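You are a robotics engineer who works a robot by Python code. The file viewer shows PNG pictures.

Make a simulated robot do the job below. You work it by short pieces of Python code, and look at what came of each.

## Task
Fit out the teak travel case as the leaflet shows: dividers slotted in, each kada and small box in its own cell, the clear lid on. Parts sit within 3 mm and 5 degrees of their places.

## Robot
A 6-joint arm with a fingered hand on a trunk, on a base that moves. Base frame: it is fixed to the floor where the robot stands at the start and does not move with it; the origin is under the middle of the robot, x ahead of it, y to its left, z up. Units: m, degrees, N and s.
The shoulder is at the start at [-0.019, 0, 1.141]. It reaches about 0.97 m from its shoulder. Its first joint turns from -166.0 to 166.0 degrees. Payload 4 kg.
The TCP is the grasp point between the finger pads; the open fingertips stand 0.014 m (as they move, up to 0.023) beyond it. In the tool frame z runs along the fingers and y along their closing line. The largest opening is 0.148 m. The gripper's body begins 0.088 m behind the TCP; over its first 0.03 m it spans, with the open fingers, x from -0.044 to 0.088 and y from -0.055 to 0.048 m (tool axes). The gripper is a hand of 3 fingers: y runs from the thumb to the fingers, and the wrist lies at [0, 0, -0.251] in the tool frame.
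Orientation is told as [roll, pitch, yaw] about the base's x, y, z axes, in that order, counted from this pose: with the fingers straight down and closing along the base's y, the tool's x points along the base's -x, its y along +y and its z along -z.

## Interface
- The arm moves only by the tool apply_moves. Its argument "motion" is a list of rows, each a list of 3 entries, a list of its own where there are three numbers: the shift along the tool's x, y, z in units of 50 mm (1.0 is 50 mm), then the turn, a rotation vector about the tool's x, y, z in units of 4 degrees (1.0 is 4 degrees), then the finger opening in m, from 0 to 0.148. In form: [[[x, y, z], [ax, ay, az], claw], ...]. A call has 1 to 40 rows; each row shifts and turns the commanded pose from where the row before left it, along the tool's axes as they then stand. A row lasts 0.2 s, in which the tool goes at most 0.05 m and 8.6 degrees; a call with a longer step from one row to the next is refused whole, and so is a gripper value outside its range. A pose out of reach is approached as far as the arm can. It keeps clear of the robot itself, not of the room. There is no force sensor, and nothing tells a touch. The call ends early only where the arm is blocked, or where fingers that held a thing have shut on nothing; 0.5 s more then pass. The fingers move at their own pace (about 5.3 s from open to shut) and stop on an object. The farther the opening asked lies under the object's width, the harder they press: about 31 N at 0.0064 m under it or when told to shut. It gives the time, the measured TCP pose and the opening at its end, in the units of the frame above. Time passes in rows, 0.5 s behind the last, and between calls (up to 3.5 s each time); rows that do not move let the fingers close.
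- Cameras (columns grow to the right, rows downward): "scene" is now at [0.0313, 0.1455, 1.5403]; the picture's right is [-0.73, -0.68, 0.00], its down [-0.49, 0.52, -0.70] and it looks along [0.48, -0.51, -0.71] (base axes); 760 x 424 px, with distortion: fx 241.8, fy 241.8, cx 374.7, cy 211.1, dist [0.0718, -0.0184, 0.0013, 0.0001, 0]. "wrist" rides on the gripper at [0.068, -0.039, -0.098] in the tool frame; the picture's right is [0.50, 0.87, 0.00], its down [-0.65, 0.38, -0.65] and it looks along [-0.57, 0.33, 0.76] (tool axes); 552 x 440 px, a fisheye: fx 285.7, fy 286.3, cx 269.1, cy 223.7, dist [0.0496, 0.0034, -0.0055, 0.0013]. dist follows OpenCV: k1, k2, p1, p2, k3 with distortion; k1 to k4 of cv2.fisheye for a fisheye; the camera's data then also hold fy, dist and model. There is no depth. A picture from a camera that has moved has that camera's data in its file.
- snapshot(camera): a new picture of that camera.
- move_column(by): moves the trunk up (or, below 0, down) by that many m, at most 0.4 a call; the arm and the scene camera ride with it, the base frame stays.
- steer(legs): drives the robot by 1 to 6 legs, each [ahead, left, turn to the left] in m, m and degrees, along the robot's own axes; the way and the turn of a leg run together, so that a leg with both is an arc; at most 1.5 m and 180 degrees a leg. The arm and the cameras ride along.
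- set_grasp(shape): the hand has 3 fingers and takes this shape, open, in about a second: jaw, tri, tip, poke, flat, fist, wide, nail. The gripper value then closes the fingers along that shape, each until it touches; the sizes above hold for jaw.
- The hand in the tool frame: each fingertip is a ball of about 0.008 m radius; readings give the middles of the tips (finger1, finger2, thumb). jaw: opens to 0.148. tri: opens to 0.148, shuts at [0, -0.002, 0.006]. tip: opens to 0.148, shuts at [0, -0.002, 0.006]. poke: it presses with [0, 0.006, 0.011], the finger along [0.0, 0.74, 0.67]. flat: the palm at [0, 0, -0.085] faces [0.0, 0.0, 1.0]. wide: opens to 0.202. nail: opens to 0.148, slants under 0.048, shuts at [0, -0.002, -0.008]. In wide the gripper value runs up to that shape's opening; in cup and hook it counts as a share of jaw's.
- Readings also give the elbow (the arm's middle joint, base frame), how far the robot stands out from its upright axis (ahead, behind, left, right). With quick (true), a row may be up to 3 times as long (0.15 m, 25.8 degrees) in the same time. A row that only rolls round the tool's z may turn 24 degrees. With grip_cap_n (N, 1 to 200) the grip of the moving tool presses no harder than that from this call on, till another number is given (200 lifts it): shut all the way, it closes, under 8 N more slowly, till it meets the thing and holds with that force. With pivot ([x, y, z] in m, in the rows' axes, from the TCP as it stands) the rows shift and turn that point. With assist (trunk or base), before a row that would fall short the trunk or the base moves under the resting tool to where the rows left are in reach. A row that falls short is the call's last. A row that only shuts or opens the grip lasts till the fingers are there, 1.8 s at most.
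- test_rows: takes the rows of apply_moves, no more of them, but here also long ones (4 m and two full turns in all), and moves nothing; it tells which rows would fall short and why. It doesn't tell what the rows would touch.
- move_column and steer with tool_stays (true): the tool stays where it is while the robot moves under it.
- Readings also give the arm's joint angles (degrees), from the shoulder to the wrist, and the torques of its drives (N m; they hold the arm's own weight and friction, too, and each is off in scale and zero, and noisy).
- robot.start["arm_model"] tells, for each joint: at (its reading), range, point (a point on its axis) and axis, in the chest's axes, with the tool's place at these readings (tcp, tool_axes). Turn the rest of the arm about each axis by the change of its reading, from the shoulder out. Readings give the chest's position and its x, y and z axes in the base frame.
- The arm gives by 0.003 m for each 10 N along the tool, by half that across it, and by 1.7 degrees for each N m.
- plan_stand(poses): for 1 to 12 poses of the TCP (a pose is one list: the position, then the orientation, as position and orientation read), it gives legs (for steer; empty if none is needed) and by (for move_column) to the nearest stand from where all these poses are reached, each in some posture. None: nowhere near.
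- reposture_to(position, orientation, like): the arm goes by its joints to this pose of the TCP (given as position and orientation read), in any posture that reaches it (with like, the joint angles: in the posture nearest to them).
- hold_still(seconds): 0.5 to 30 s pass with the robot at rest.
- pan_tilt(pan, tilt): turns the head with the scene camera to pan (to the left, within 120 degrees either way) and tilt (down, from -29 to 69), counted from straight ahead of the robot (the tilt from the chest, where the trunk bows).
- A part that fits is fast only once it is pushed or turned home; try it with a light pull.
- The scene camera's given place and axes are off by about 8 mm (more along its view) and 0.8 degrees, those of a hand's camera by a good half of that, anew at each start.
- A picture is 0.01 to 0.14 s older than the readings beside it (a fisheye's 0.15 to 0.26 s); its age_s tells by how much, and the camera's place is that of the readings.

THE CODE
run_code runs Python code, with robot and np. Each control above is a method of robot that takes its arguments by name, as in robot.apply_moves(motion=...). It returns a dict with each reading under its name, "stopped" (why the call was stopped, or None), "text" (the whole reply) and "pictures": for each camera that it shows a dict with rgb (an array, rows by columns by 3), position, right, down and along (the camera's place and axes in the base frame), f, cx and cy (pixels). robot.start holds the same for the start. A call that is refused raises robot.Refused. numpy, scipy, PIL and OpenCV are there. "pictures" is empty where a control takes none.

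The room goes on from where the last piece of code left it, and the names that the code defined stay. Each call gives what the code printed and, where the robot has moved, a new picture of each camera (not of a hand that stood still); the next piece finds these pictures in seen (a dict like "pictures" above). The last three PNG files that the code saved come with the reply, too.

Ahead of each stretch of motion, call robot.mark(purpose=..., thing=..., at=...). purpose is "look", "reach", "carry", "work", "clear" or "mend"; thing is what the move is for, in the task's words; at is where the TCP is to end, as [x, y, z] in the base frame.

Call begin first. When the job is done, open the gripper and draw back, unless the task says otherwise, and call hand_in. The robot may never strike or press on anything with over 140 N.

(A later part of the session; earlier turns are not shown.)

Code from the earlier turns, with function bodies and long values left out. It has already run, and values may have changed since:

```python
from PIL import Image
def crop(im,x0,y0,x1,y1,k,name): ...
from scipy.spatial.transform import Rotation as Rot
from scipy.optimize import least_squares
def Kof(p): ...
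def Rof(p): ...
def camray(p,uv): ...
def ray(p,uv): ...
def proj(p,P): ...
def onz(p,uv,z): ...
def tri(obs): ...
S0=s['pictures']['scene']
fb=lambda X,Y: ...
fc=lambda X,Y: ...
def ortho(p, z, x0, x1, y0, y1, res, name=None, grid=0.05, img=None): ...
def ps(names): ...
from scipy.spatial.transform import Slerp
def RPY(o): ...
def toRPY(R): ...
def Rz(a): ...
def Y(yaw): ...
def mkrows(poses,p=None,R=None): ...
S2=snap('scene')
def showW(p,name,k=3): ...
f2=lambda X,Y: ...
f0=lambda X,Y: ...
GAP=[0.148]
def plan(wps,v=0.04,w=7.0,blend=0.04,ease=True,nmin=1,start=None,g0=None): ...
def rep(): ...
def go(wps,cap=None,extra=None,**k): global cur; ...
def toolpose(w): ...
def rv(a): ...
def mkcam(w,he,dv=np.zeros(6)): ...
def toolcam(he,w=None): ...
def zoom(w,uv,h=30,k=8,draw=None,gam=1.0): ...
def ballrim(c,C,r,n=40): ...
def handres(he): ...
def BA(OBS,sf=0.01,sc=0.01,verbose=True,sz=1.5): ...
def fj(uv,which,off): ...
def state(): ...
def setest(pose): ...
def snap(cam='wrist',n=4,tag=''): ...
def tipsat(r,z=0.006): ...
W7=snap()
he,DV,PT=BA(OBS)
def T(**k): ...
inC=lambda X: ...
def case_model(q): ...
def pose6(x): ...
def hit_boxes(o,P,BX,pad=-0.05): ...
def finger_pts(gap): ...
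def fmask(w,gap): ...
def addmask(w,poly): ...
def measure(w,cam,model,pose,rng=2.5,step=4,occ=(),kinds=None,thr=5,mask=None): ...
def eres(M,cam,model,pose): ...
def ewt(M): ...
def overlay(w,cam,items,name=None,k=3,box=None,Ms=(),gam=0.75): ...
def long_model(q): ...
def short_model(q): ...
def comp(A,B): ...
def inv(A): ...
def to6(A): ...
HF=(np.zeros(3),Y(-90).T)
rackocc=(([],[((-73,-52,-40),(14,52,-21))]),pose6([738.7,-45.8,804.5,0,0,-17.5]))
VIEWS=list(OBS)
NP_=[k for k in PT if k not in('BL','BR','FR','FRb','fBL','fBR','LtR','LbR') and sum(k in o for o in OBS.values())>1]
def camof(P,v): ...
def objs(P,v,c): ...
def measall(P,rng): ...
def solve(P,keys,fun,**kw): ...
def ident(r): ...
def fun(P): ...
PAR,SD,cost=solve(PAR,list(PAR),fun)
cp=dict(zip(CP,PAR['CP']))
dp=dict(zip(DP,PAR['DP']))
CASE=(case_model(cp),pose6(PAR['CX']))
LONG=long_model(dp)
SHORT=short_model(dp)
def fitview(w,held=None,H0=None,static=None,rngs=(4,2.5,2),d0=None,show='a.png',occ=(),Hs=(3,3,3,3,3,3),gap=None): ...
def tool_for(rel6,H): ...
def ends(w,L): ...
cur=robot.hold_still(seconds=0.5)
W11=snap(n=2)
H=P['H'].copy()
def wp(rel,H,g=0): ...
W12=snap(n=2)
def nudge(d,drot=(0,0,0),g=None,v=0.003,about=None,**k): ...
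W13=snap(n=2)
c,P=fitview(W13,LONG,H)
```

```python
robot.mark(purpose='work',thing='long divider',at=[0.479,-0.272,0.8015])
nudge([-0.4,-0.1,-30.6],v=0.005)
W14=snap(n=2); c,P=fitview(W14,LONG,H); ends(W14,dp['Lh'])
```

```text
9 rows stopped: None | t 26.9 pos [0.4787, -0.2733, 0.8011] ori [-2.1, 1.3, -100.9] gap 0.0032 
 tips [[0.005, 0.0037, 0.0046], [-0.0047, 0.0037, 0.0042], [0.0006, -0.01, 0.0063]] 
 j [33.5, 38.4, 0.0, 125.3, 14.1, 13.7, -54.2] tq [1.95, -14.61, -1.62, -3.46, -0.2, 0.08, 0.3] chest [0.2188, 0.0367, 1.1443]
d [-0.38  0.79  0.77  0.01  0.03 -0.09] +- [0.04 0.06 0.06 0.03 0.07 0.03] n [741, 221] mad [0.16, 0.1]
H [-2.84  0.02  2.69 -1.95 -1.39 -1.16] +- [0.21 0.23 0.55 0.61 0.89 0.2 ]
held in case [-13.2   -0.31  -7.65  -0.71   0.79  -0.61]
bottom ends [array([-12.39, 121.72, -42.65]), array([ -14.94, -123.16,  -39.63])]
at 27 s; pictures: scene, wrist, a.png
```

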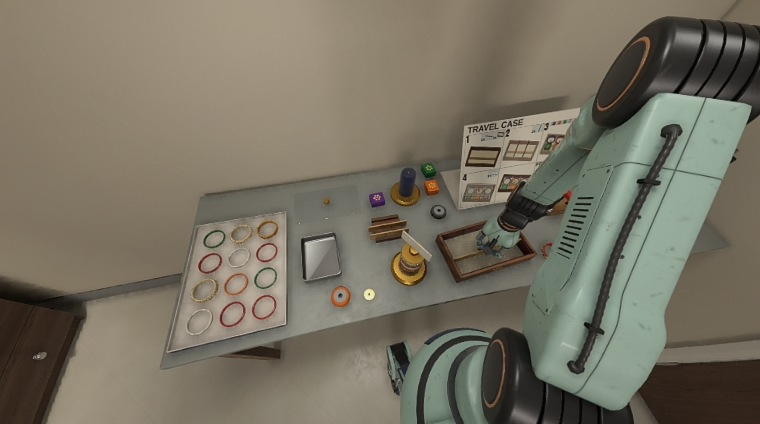

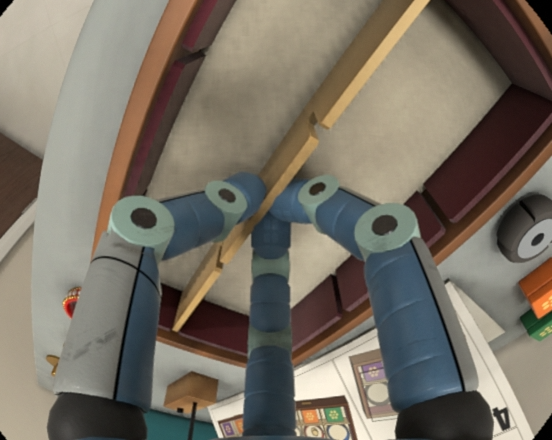

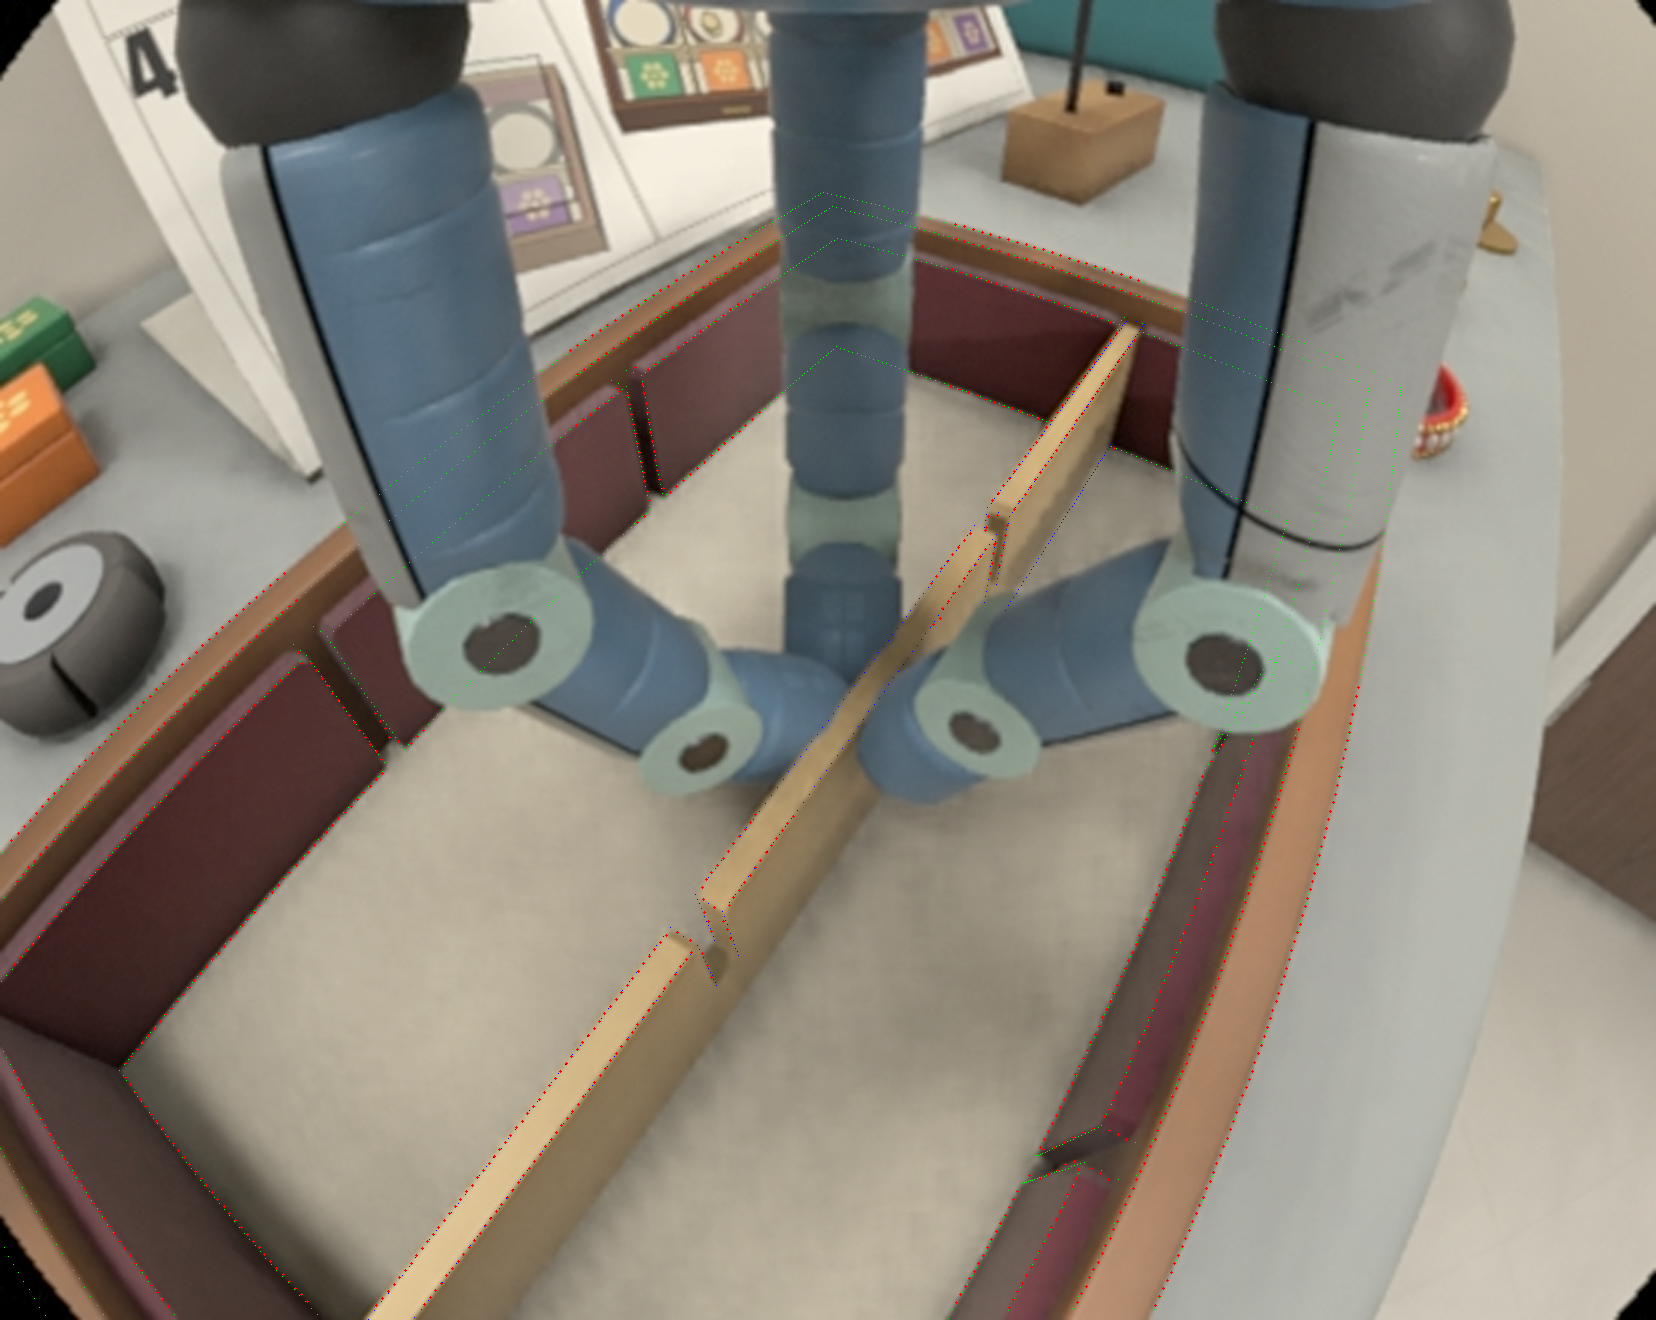

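```python
PT.update({k:x/1000 for k,x in zip(NP_,PAR['pts'].reshape(-1,3))})
def cw(x): return CASE[1][0]+np.array(x,float)/1000@CASE[1][1].T
def wc(X): return ((np.array(X)-CASE[1][0])@CASE[1][1]*1000).round(1)
B_,A_=cp['B'],cp['A']
SO=[(S2,f2(553,612),cw([B_,A_,0])),(S2,f2(833,537),cw([B_,-A_,0])),(S2,f2(950,694),cw([-B_,-A_,0])),(S2,f2(640,796),cw([-B_,A_,0])),(S2,f2(555,521),PT['wheel']),(S2,f2(307,467),PT['purple']),(S2,f2(527,420),PT['orange']),(S2,f2(515,350),PT['green']),(S2,f2(1068,492),PT['hole']),(S2,f2(436,362),PT['wick']),(S2,f2(636,519),PT['leaf']),
(S0,fb(771,326),cw([B_,A_,0])),(S0,fb(1033,187),cw([B_,-A_,0])),(S0,fb(1148,293),cw([-B_,-A_,0])),(S0,fb(877,458),cw([-B_,A_,0])),(S0,f0(955,382),PT['wheel']),(S0,f0(390,413),PT['purple']),(S0,f0(878,212),PT['orange']),(S0,f0(845,95),PT['green']),(S0,fb(1237,103),PT['hole']),(S0,f0(594,108),PT['wick'])]
def scam(w,x):
    R=Rof(w); Rc=R@rv(x[3:6]); q=dict(w); q.update(position=w['position']+R@x[:3]/1000,right=Rc[:,0],down=Rc[:,1],along=Rc[:,2]); return q
o=least_squares(lambda x:np.r_[np.concatenate([(proj(scam(w,x),X)[0]-uv)/.5 for w,uv,X in SO]),x/[8,8,15,1,1,1]],np.zeros(6)); SE=o.x; print(SE,np.abs(o.fun).max())
s0,s2=scam(S0,SE),scam(S2,SE); C={v:camof(PAR,v) for v in VIEWS}
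print('sign far',tri([(s2,f2(414,603)),(s0,f0(482,511)),(C['W0'],fc(604,87)),(C['W2'],fc(124,148))]))
print('sign near',tri([(s2,f2(527,707)),(s0,f0(733,630)),(C['W0'],fc(537,113))]))
print('stand base',onz(s2,[f2(434,750),f2(363,750),f2(508,750)],0.772))
print('leafTL',tri([(s2,f2(657,183)),(s0,(305+122/8-.5,110+305/8-.5)),(C['W0'],fc(1084,-3))]))
print('knob',tri([(s2,f2(105,481)),(C['W1'],fc(436,232)),(C['W0'],fc(728,155))]))
print('wall',onz(C['W4'],[fc(20,505),fc(400,440),fc(750,418),fc(1300,412)],0.766))
```

```text
[ -6.9176  -3.6855 -14.5575   0.4477   0.6168   0.9319] 2.39328047580932
sign far (array([ 0.6003, -0.0135,  0.9558]), [array([-0.4, -0.2]), array([0.5, 0.5]), array([-0.9,  0.6]), array([ 1.1, -0.5])])
sign near (array([ 0.5016, -0.0356,  0.9596]), [array([ 0.3, -0.2]), array([-0.3,  0. ]), array([ 0.1, -0.2])])
stand base [[ 0.5513 -0.0237  0.772 ]
 [ 0.5791  0.0267  0.772 ]
 [ 0.5224 -0.0762  0.772 ]]
leafTL (array([ 0.792 , -0.3533,  1.0308]), [array([-0.1, -0.1]), array([0.1, 0.1]), array([-0. ,  0.1])])
knob (array([0.9144, 0.1093, 0.787 ]), [array([-0.1,  0.8]), array([0.2, 0. ]), array([-0.8,  0.5])])
wall [[ 1.1064  0.2835  0.766 ]
 [ 1.0244  0.0134  0.766 ]
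 [ 0.9627 -0.1558  0.766 ]
 [ 0.8783 -0.4316  0.766 ]]
at 27 s; pictures: none, as the robot has not moved
```

```python
def go(wps,cap=None,extra=None,pre=None,settle=True,**k):
    global cur
    if pre: k['g0']=pre[-1]
    poses=plan(wps,**k)
    if settle and not extra:   # creep over the last bit, so that the late picture is a settled one
        a=poses[-2] if len(poses)>1 else (*state(),GAP[0]); b=poses[-1]; f=0.92
        poses.insert(-1,(a[0]+(b[0]-a[0])*f,Slerp([0,1],Rot.from_matrix(np.array([a[1],b[1]])))(f).as_matrix(),b[2]))
    if extra: poses+= [(poses[-1][0],poses[-1][1],g) for g in extra]
    if pre: poses=[(*state(),g) for g in pre]+poses
    rows=mkrows(poses)
    for r_ in rows:
        if np.abs(r_[0]+r_[1]).max()<1e-7: r_[0]=[0,0,0]; r_[1]=[0,0,0]
    assert len(rows)<=40,len(rows)
    t=robot.test_rows(motion=rows)
    if t.get('would fall short'): print('NOT MOVED',t['text']); return False
    kw={} if cap is None else {'grip_cap_n':cap}
    cur=robot.apply_moves(motion=rows,**kw); GAP[0]=poses[-1][2]
    print(len(rows),'rows',end=' '); rep(); return cur['stopped'] is None
L3=lambda p:[round(float(a),4) for a in p]
p,R=state()
robot.mark(purpose='clear',thing='long divider',at=L3(p+[0,0,0.04]))
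go([(p+[0,0,0.04],R,0.02)],pre=[0.02],v=0.02)
LONGIN=(LONG,comp(CASE[1],pose6([cp['vg'],0,dp['hd']-cp['df'],0,0,0])))
W15=snap(n=2); c,P=fitview(W15,static=[CASE,LONGIN])
```

```text
5 rows stopped: None | t 28.8 pos [0.4791, -0.2721, 0.8415] ori [-2.1, 1.3, -100.9] gap 0.0213 
 tips [[0.015, 0.0087, 0.0062], [-0.0151, 0.0088, 0.0063], [-0.0002, -0.018, 0.0055]] 
 j [33.9, 32.2, 0.0, 126.6, 10.6, 18.6, -50.9] tq [1.39, -13.99, -1.21, -4.09, -0.28, 0.11, 0.2] chest [0.2187, 0.0368, 1.1443]
d [-0.19 -0.33 -3.7   0.09  0.24 -0.01] +- [0.04 0.07 0.05 0.04 0.04 0.02] n [793, 203] mad [0.18, 0.15]
at 29 s; pictures: scene, wrist, a.png
```

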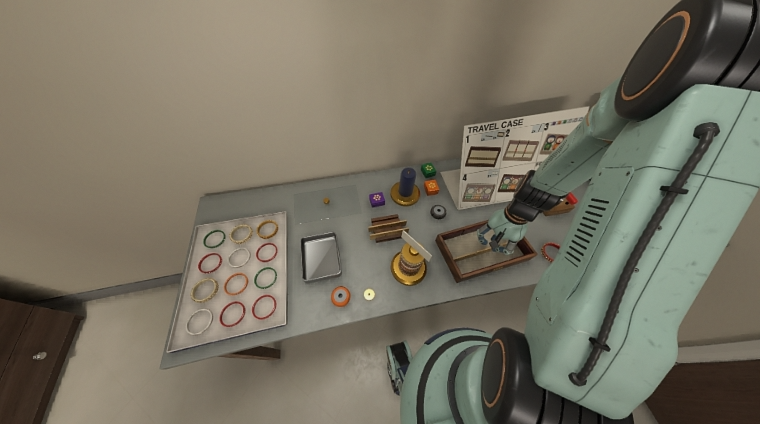

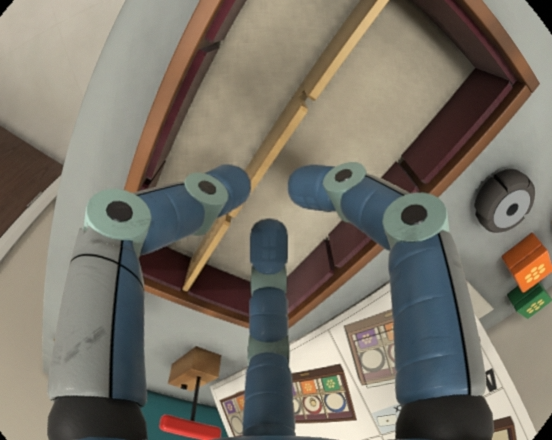

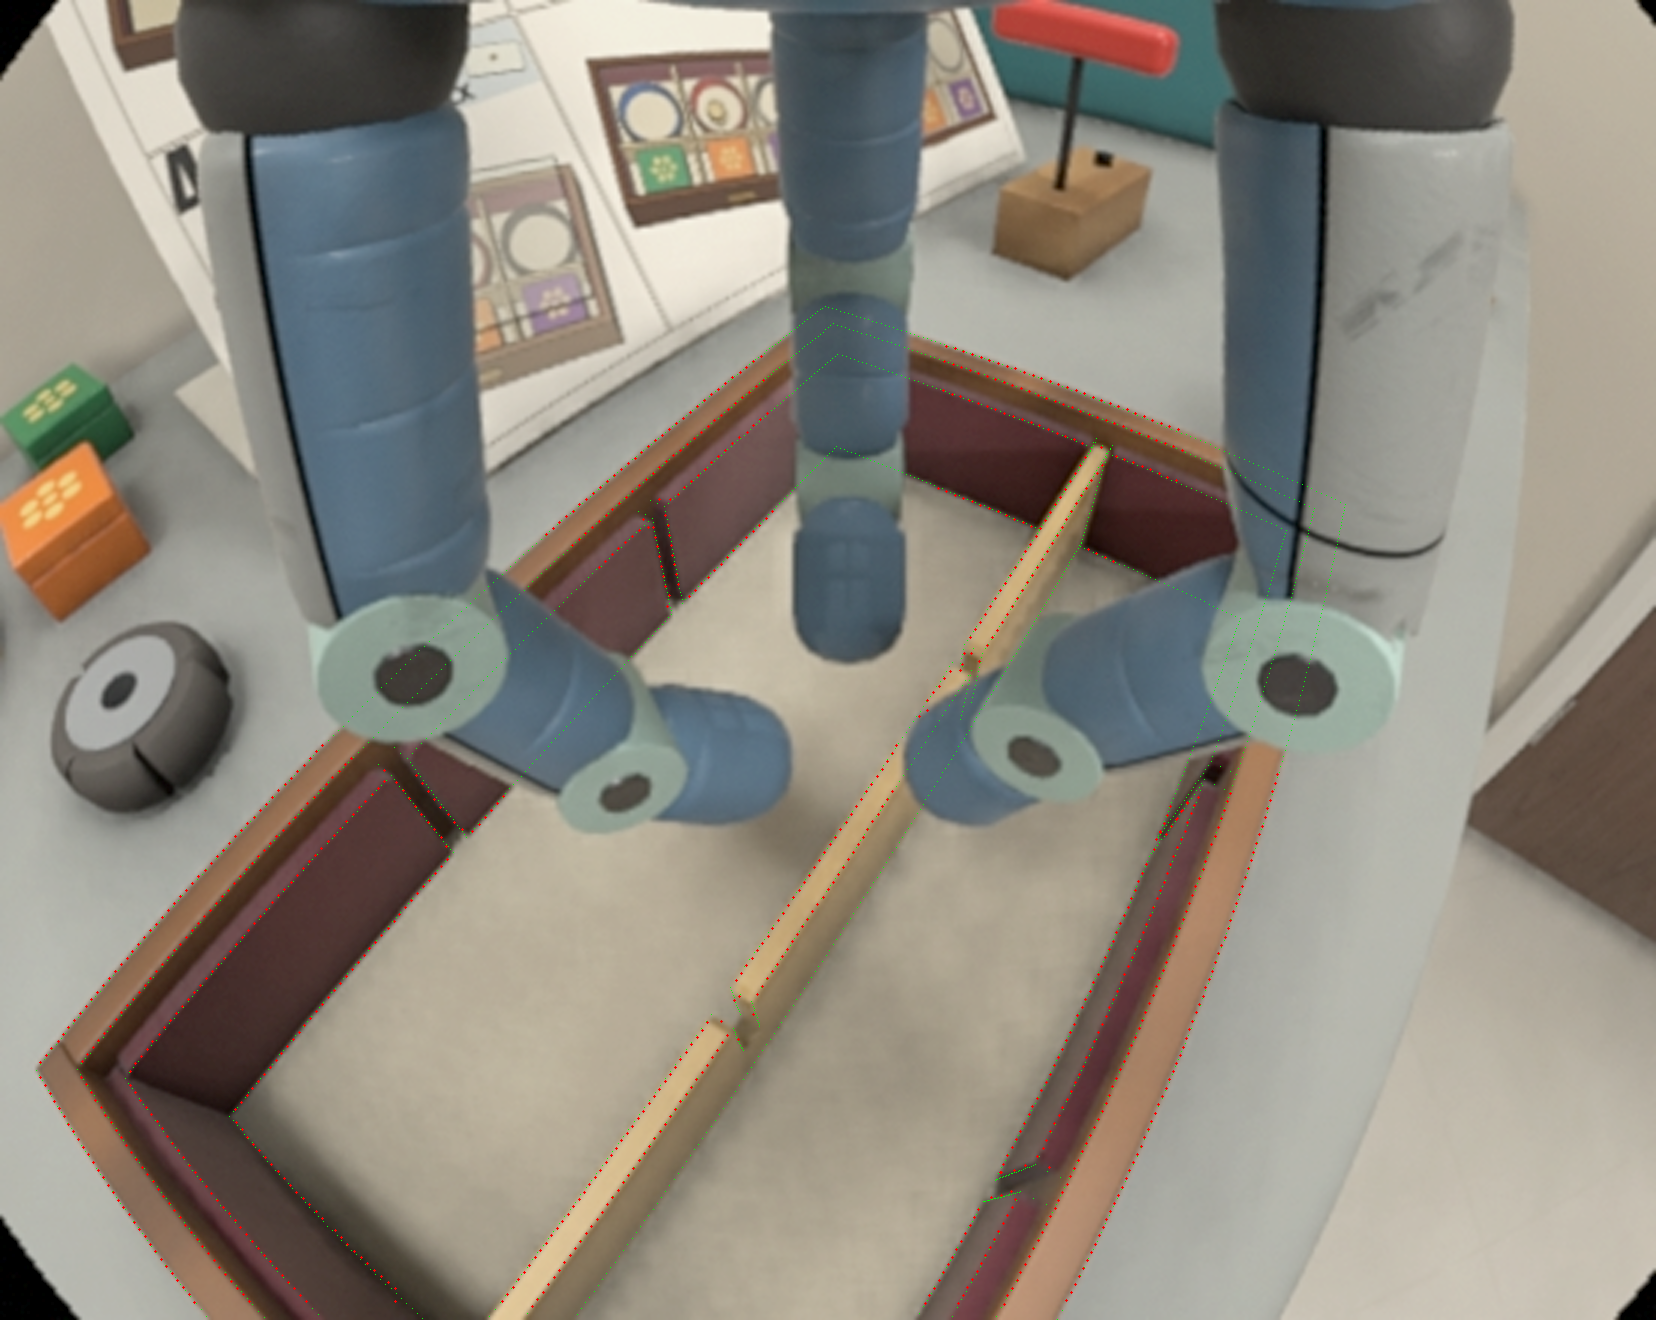

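```python
FX=PAR['FX']; yaw=FX[5]-270
tg=FX[:3]/1000+Y(yaw)@np.array([0,0.0033,0]); tg[2]=0.826
robot.mark(purpose='reach',thing='short divider',at=L3([tg[0],tg[1],0.802]))
go([([0.60,-0.225,0.865],Y(-103),0.02),([0.695,-0.125,0.865],Y(-106),0.02),(tg+[0.002,-0.005,0.025],Y(yaw),0.02),(tg,Y(yaw),0.02)],v=[0.04,0.04,0.035,0.02],blend=0.05)
def still():
    global cur
    cur=robot.hold_still(seconds=0.5)
still()
W16=snap(n=2); showW(W16,'a.png')
```

```text
14 rows stopped: None | t 32.1 pos [0.6826, -0.0298, 0.8261] ori [0.2, 0.2, -107.5] gap 0.0213 
 tips [[0.015, 0.0087, 0.0062], [-0.0151, 0.0088, 0.0063], [-0.0002, -0.018, 0.0055]] 
 j [-10.4, 36.6, 0.0, 116.7, -3.3, 20.0, 13.0] tq [0.04, -15.56, -1.28, -4.77, -0.23, 0.06, 0.37] chest [0.2188, 0.0367, 1.1443]
at 33 s; pictures: scene, wrist, a.png
```

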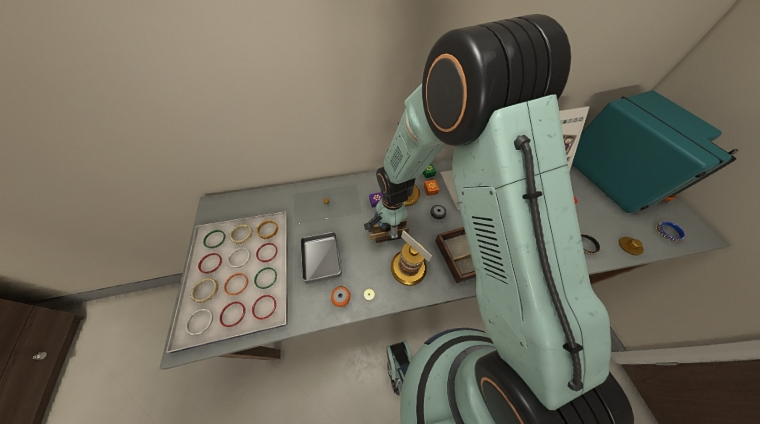

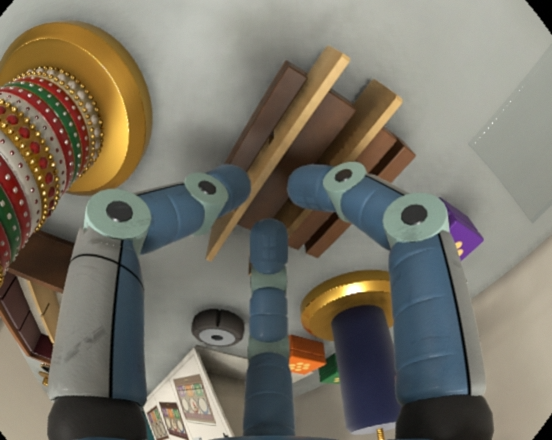

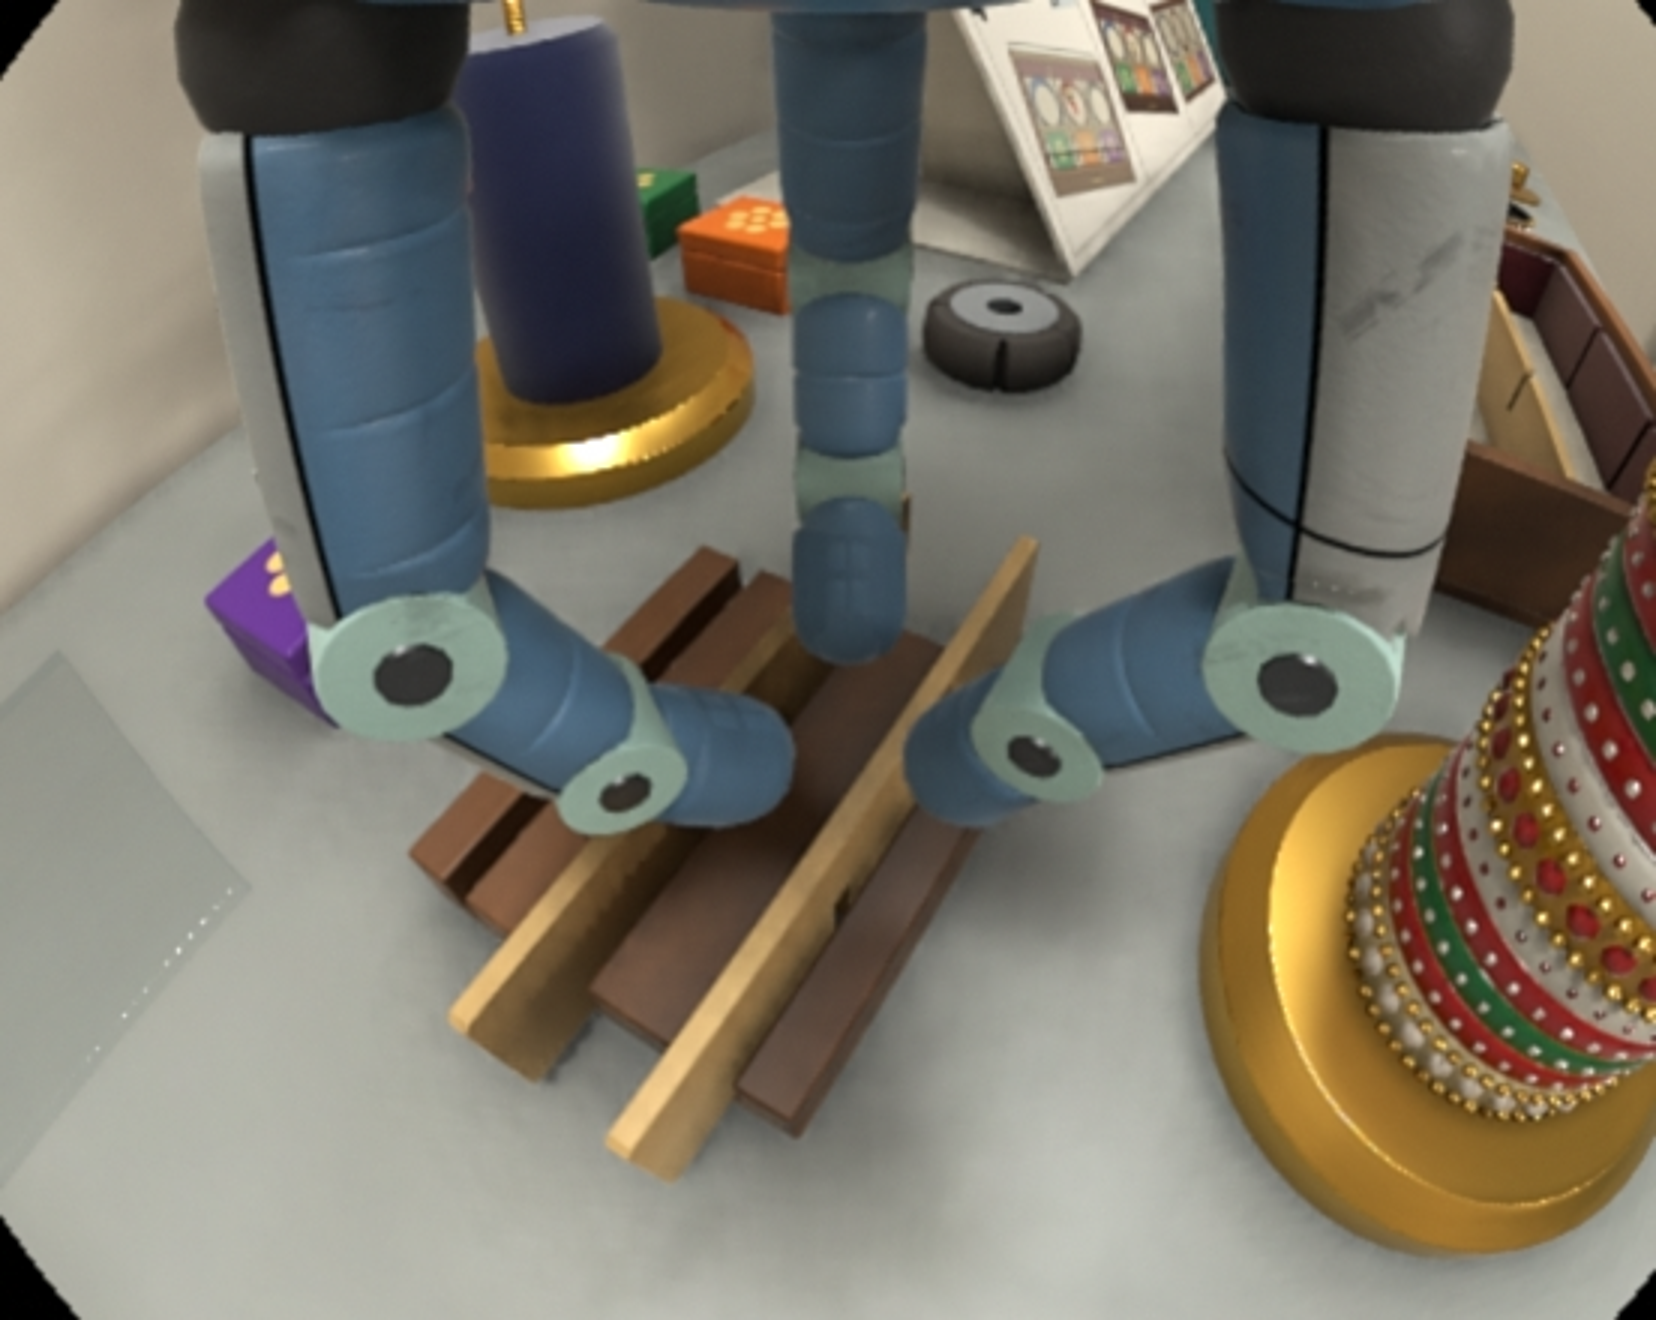

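```python
SHORTR=([e for e in SHORT[0] if e[2] in('top','x','end')],SHORT[1])
c,P=fitview(W16,static=[(SHORTR,pose6(PAR['FX'])),(SHORTR,pose6(PAR['MX']))],occ=[rackocc],rngs=(5,3,2))
print('front divider in hand frame',to6(comp(inv(comp(c['tool'],HF)),pose6(PAR['FX']))))
```

```text
d [ 0.05 -0.37 -0.3  -0.   -0.06 -0.09] +- [0.09 0.11 0.21 0.13 0.13 0.07] n [169, 78] mad [0.1, 0.1]
front divider in hand frame [  -3.9091    0.9943  -20.3557    0.1417   -0.4636 -179.9911]
at 33 s; pictures: a.png
```

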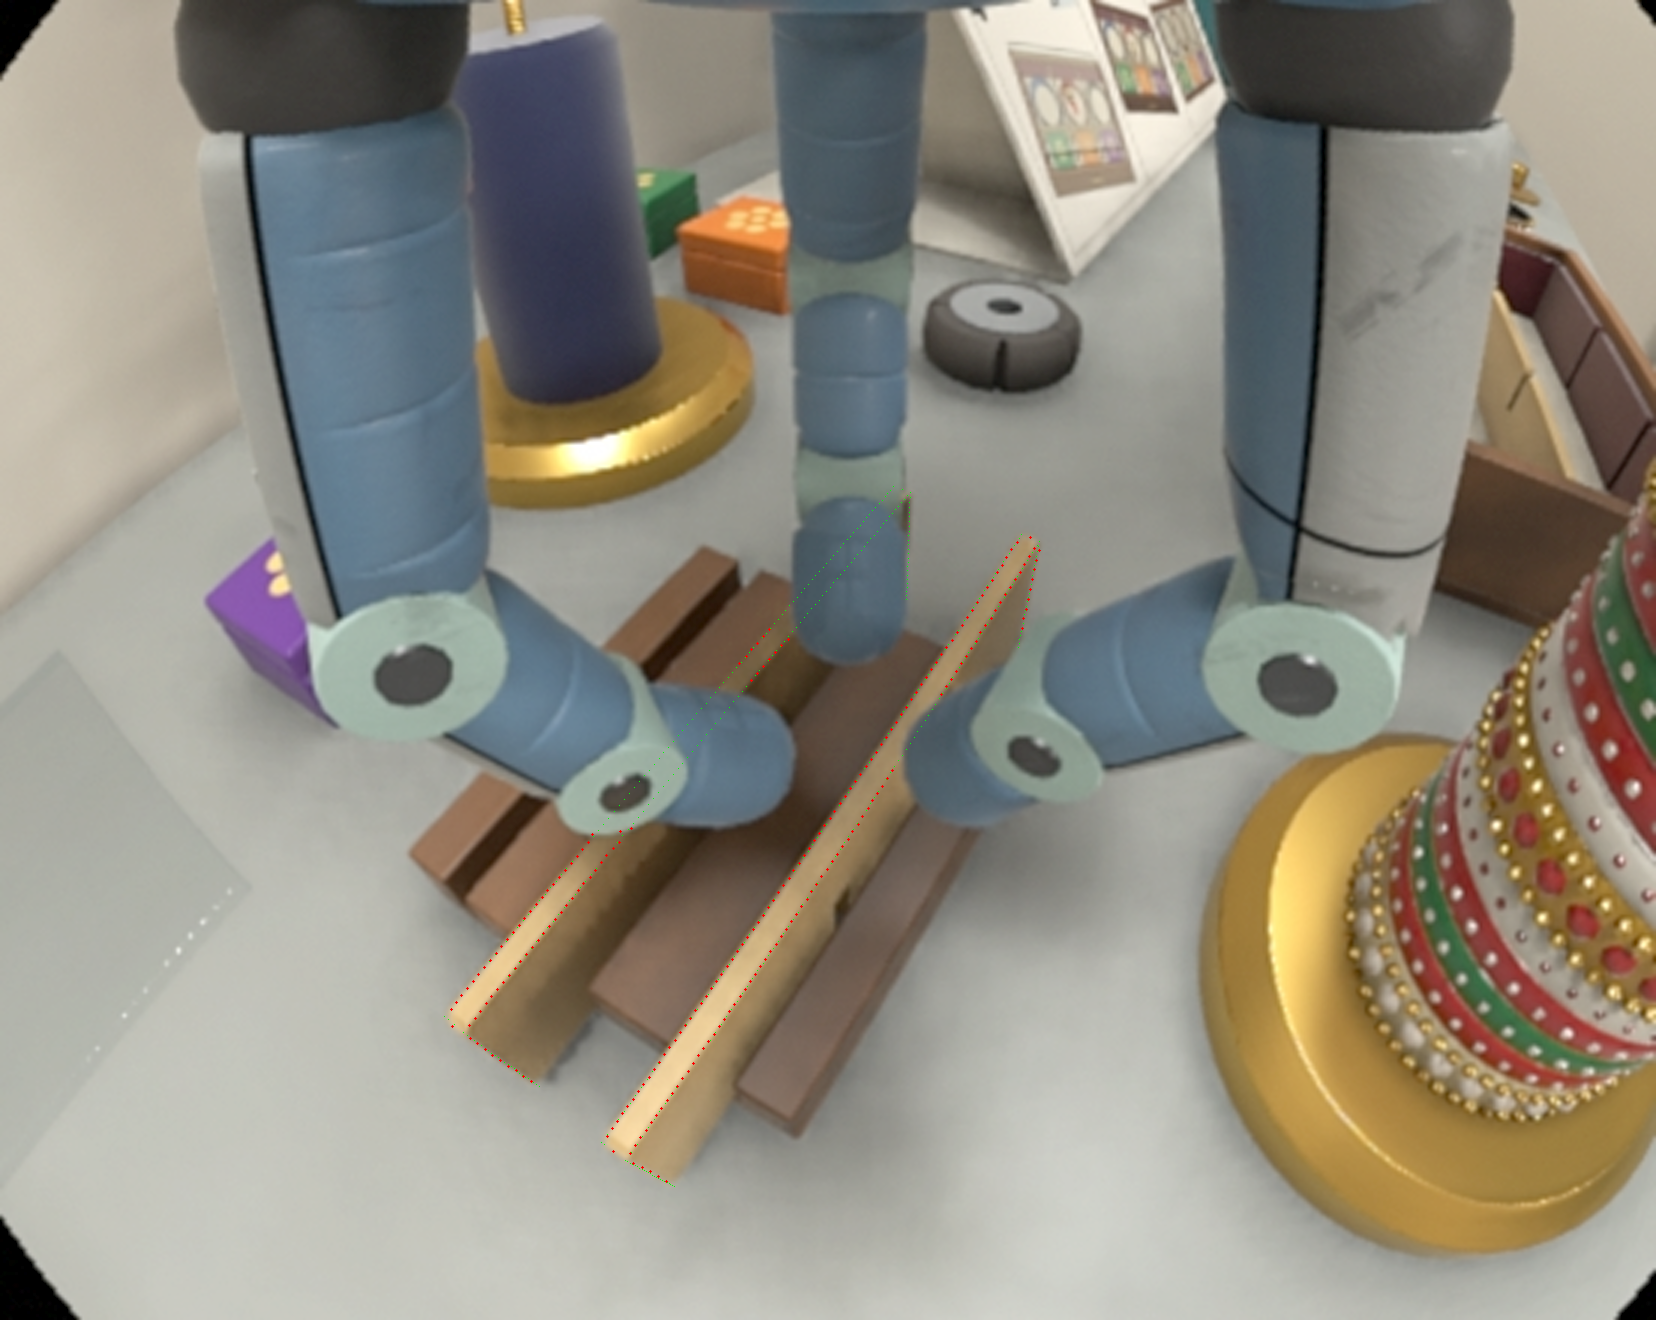

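```python
setest(c['tool'])
tg=FX[:3]/1000+Y(yaw)@np.array([-0.022,0.0031,0.0028]); print(tg)
robot.mark(purpose='reach',thing='short divider',at=L3(tg))
go([(tg+[0,0,0.019],Y(yaw),0.02),(tg,Y(yaw),0.016)],v=[0.015,0.008],blend=0.004,ease=False,extra=[0,0])
W17=snap(n=2); showW(W17,'a.png',2)
```

```text
[ 0.6763 -0.0496  0.8027]
6 rows stopped: None | t 35.1 pos [0.6761, -0.0502, 0.8035] ori [-0.4, -0.2, -107.5] gap 0.0113 
 tips [[0.0028, 0.0028, 0.0036], [-0.0082, 0.0041, 0.0026], [-0.0001, -0.0118, 0.004]] 
 j [-7.8, 39.7, 0.0, 116.4, -3.4, 17.8, 10.6] tq [-0.02, -15.64, -0.85, -2.74, -0.13, 0.45, 0.25] chest [0.2189, 0.0367, 1.1443]
at 35 s; pictures: scene, wrist, a.png
```

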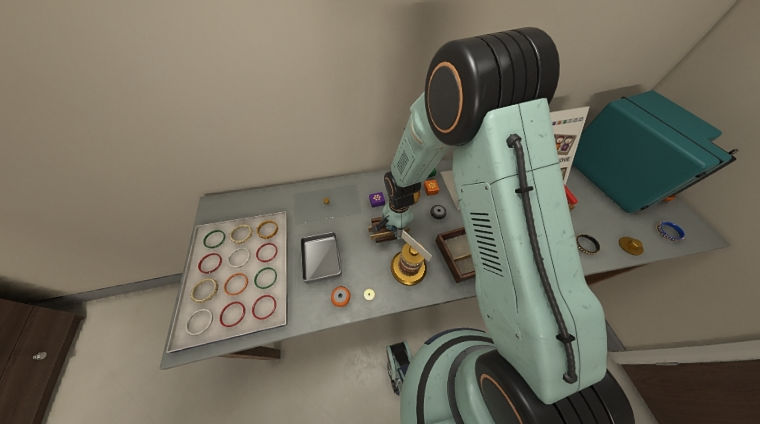

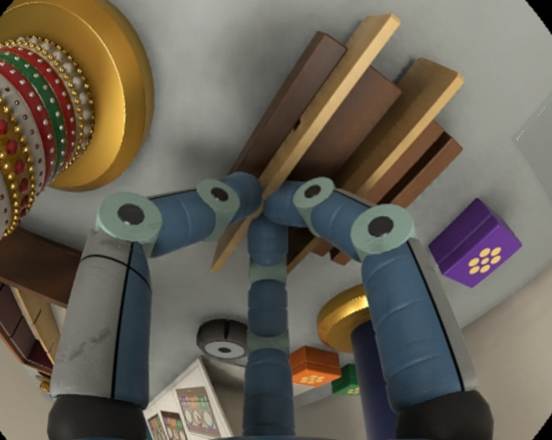

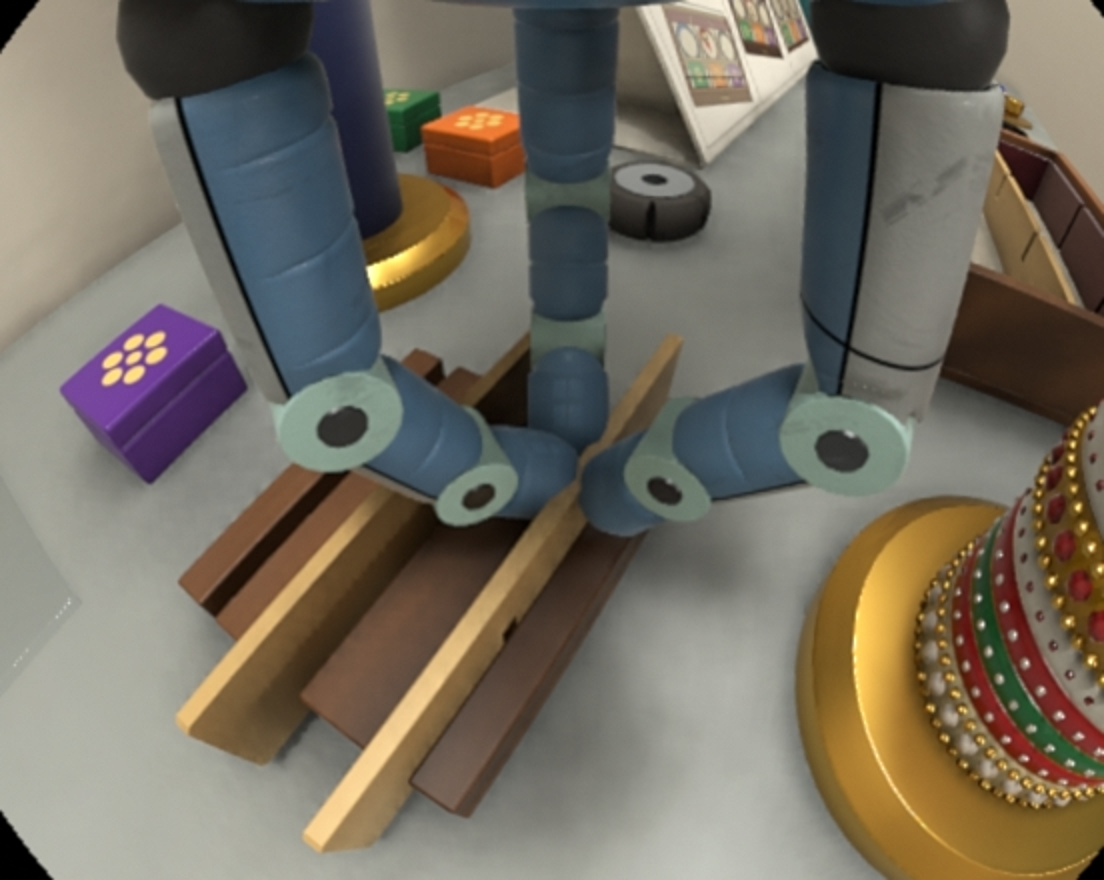

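```python
print(cur['text'][:300])
c,P=fitview(W17,SHORTR,[-3.5,22,0,0,0,180],static=[(SHORTR,pose6(PAR['MX']))],occ=[rackocc],rngs=(8,5,3,2),Hs=(6,6,6,6,6,6),gap=0.005)
print(to6(comp(comp(c['tool'],HF),pose6(P['H']))),PAR['FX'])
Image.fromarray(np.hstack([zoom(W17,(269,200),60,7,gam=.7),zoom(W7,(269,200),60,7,gam=.7)])).save('b.png')
```

```text
time_s: 35.1
position: [0.6761, -0.0502, 0.8035]
orientation: [-0.4, -0.2, -107.5]
finger_gap: 0.0113
shape: jaw
fingertips: [[0.0028, 0.0028, 0.0036], [-0.0082, 0.0041, 0.0026], [-0.0001, -0.0118, 0.004]]
joint angles: [-7.8, 39.7, 0.0, 116.4, -3.4, 17.8, 10.6]
joint torques: [-0.02, -15.64, -0.85,
d [ 0.38 -0.06 -0.3   0.03  0.01 -0.02] +- [0.75 0.15 1.02 0.14 0.15 0.13] n [125, 169] mad [0.08, 0.07]
H [ -4.77  20.96   2.51   1.17   3.72 179.81] +- [0.2  0.31 0.53 0.56 0.55 0.15]
held in case [136.01 278.3   -7.69   1.42   3.31 173.86]
[677.5814 -28.2299 805.5364   1.36     3.3414 162.3237] [679.9491 -27.6897 805.4592  -0.0463  -0.1788 162.4384]
at 35 s; pictures: a.png, b.png
```

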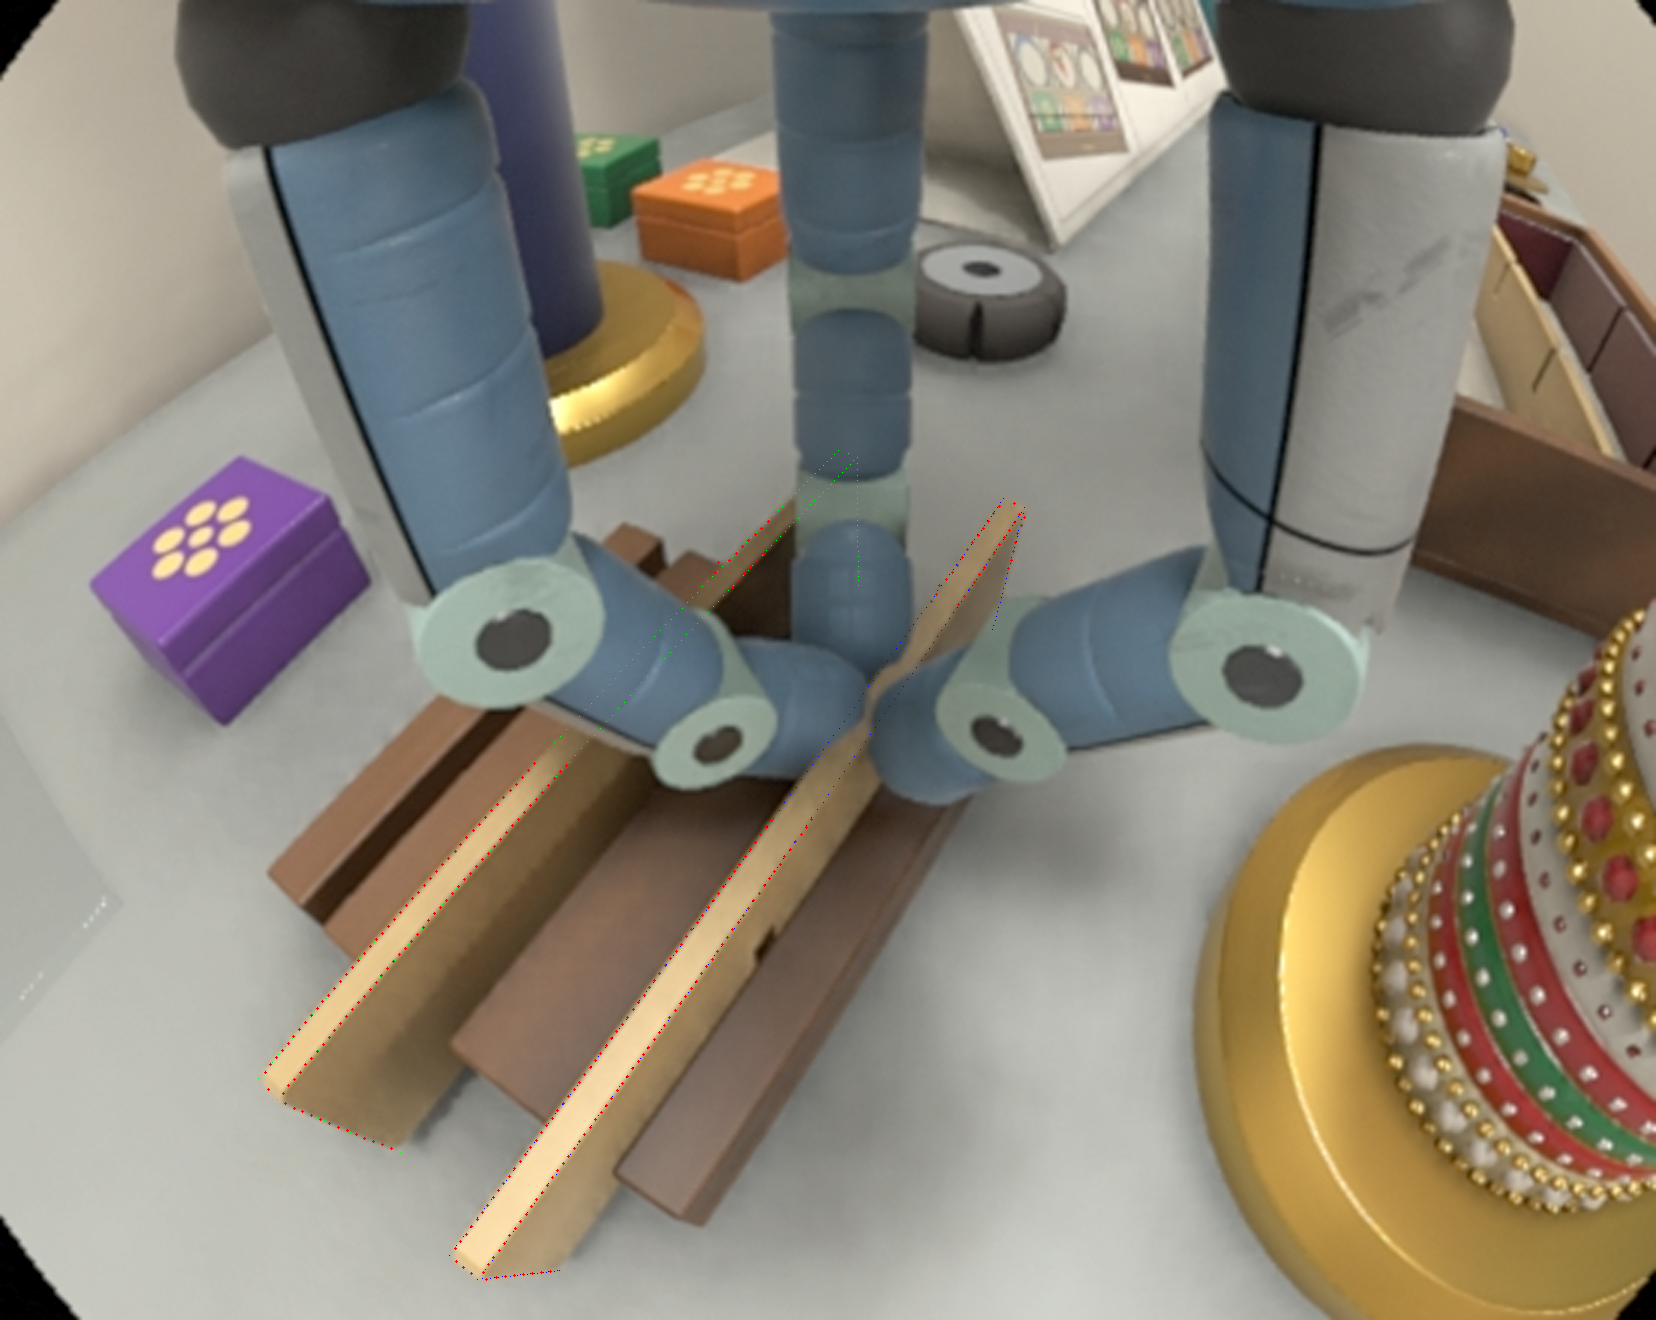

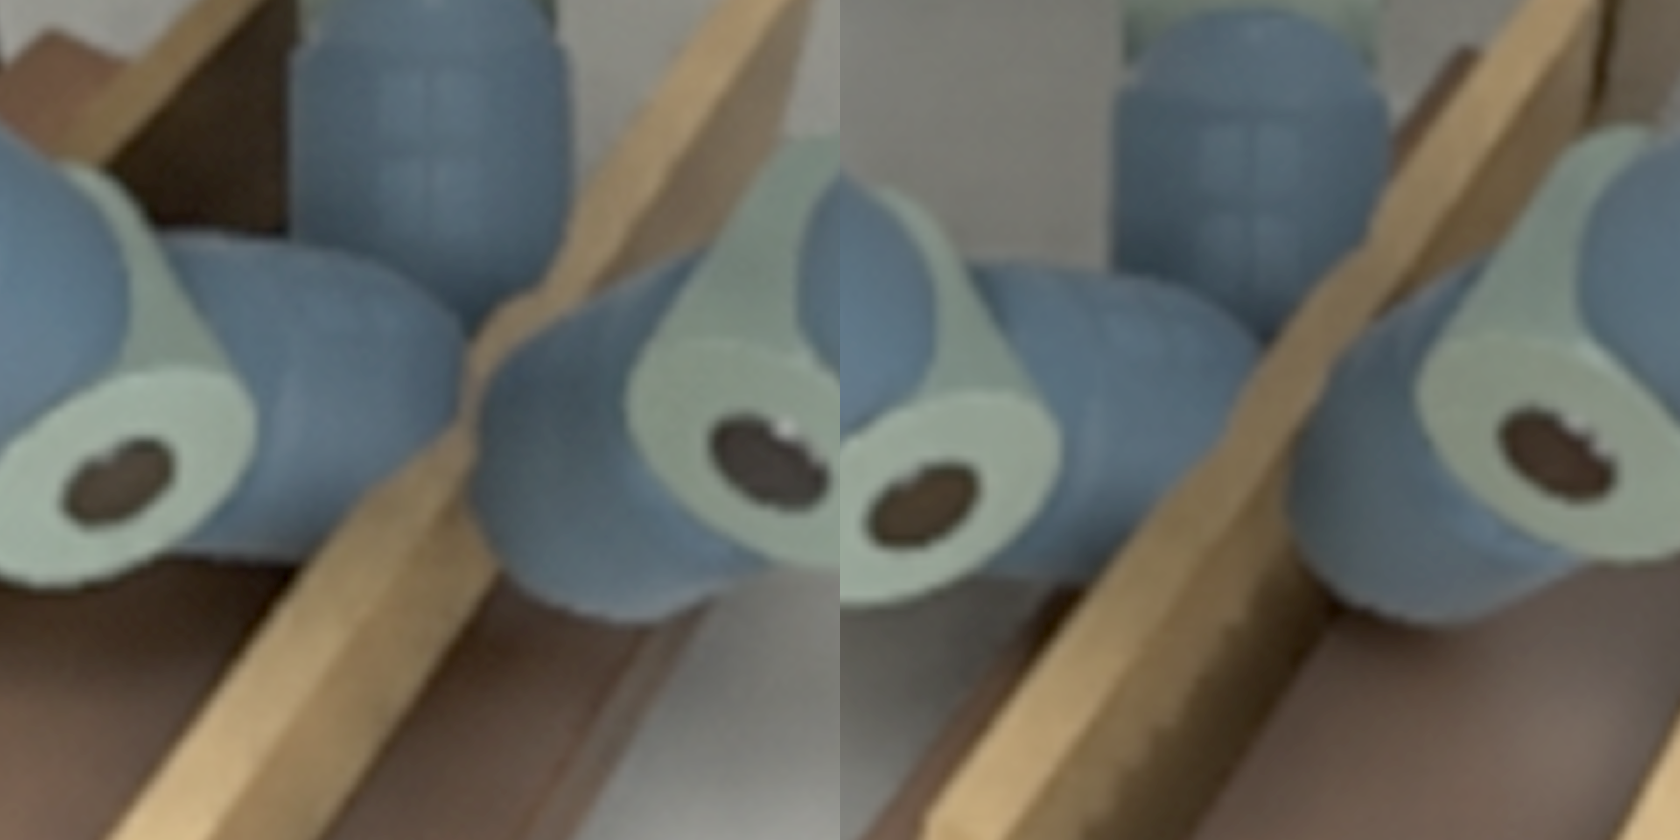

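```python
still(); rep()
W18=snap(n=2)
c,P=fitview(W18,SHORTR,P['H'],static=[(SHORTR,pose6(PAR['MX']))],occ=[rackocc],rngs=(8,5,3,2),Hs=(6,6,6,6,6,6),gap=0.005,show=None)
print(to6(comp(comp(c['tool'],HF),pose6(P['H']))))
Image.fromarray(np.hstack([zoom(W18,(269,200),60,7,gam=.7),zoom(W7,(269,200),60,7,gam=.7)])).save('b.png')
```

```text
stopped: None | t 35.6 pos [0.676, -0.0502, 0.8035] ori [-0.4, -0.2, -107.5] gap 0.011 
 tips [[0.0028, 0.0028, 0.0036], [-0.0066, 0.004, 0.0029], [-0.0001, -0.0118, 0.004]] 
 j [-7.8, 39.6, 0.0, 116.4, -3.4, 17.8, 10.6] tq [0.7, -15.5, -1.21, -3.12, -0.08, 0.55, 0.21] chest [0.2189, 0.0367, 1.1443]
d [ 0.37 -0.07 -0.25  0.03  0.01 -0.02] +- [0.75 0.15 1.01 0.14 0.15 0.13] n [124, 169] mad [0.07, 0.08]
H [ -4.78  20.94   2.55   1.08   3.72 179.84] +- [0.2  0.31 0.54 0.56 0.56 0.15]
held in case [135.95 278.27  -7.61   1.33   3.31 173.88]
[677.5127 -28.2555 805.6198   1.2693   3.3451 162.341 ]
at 36 s; pictures: scene, wrist, b.png
```

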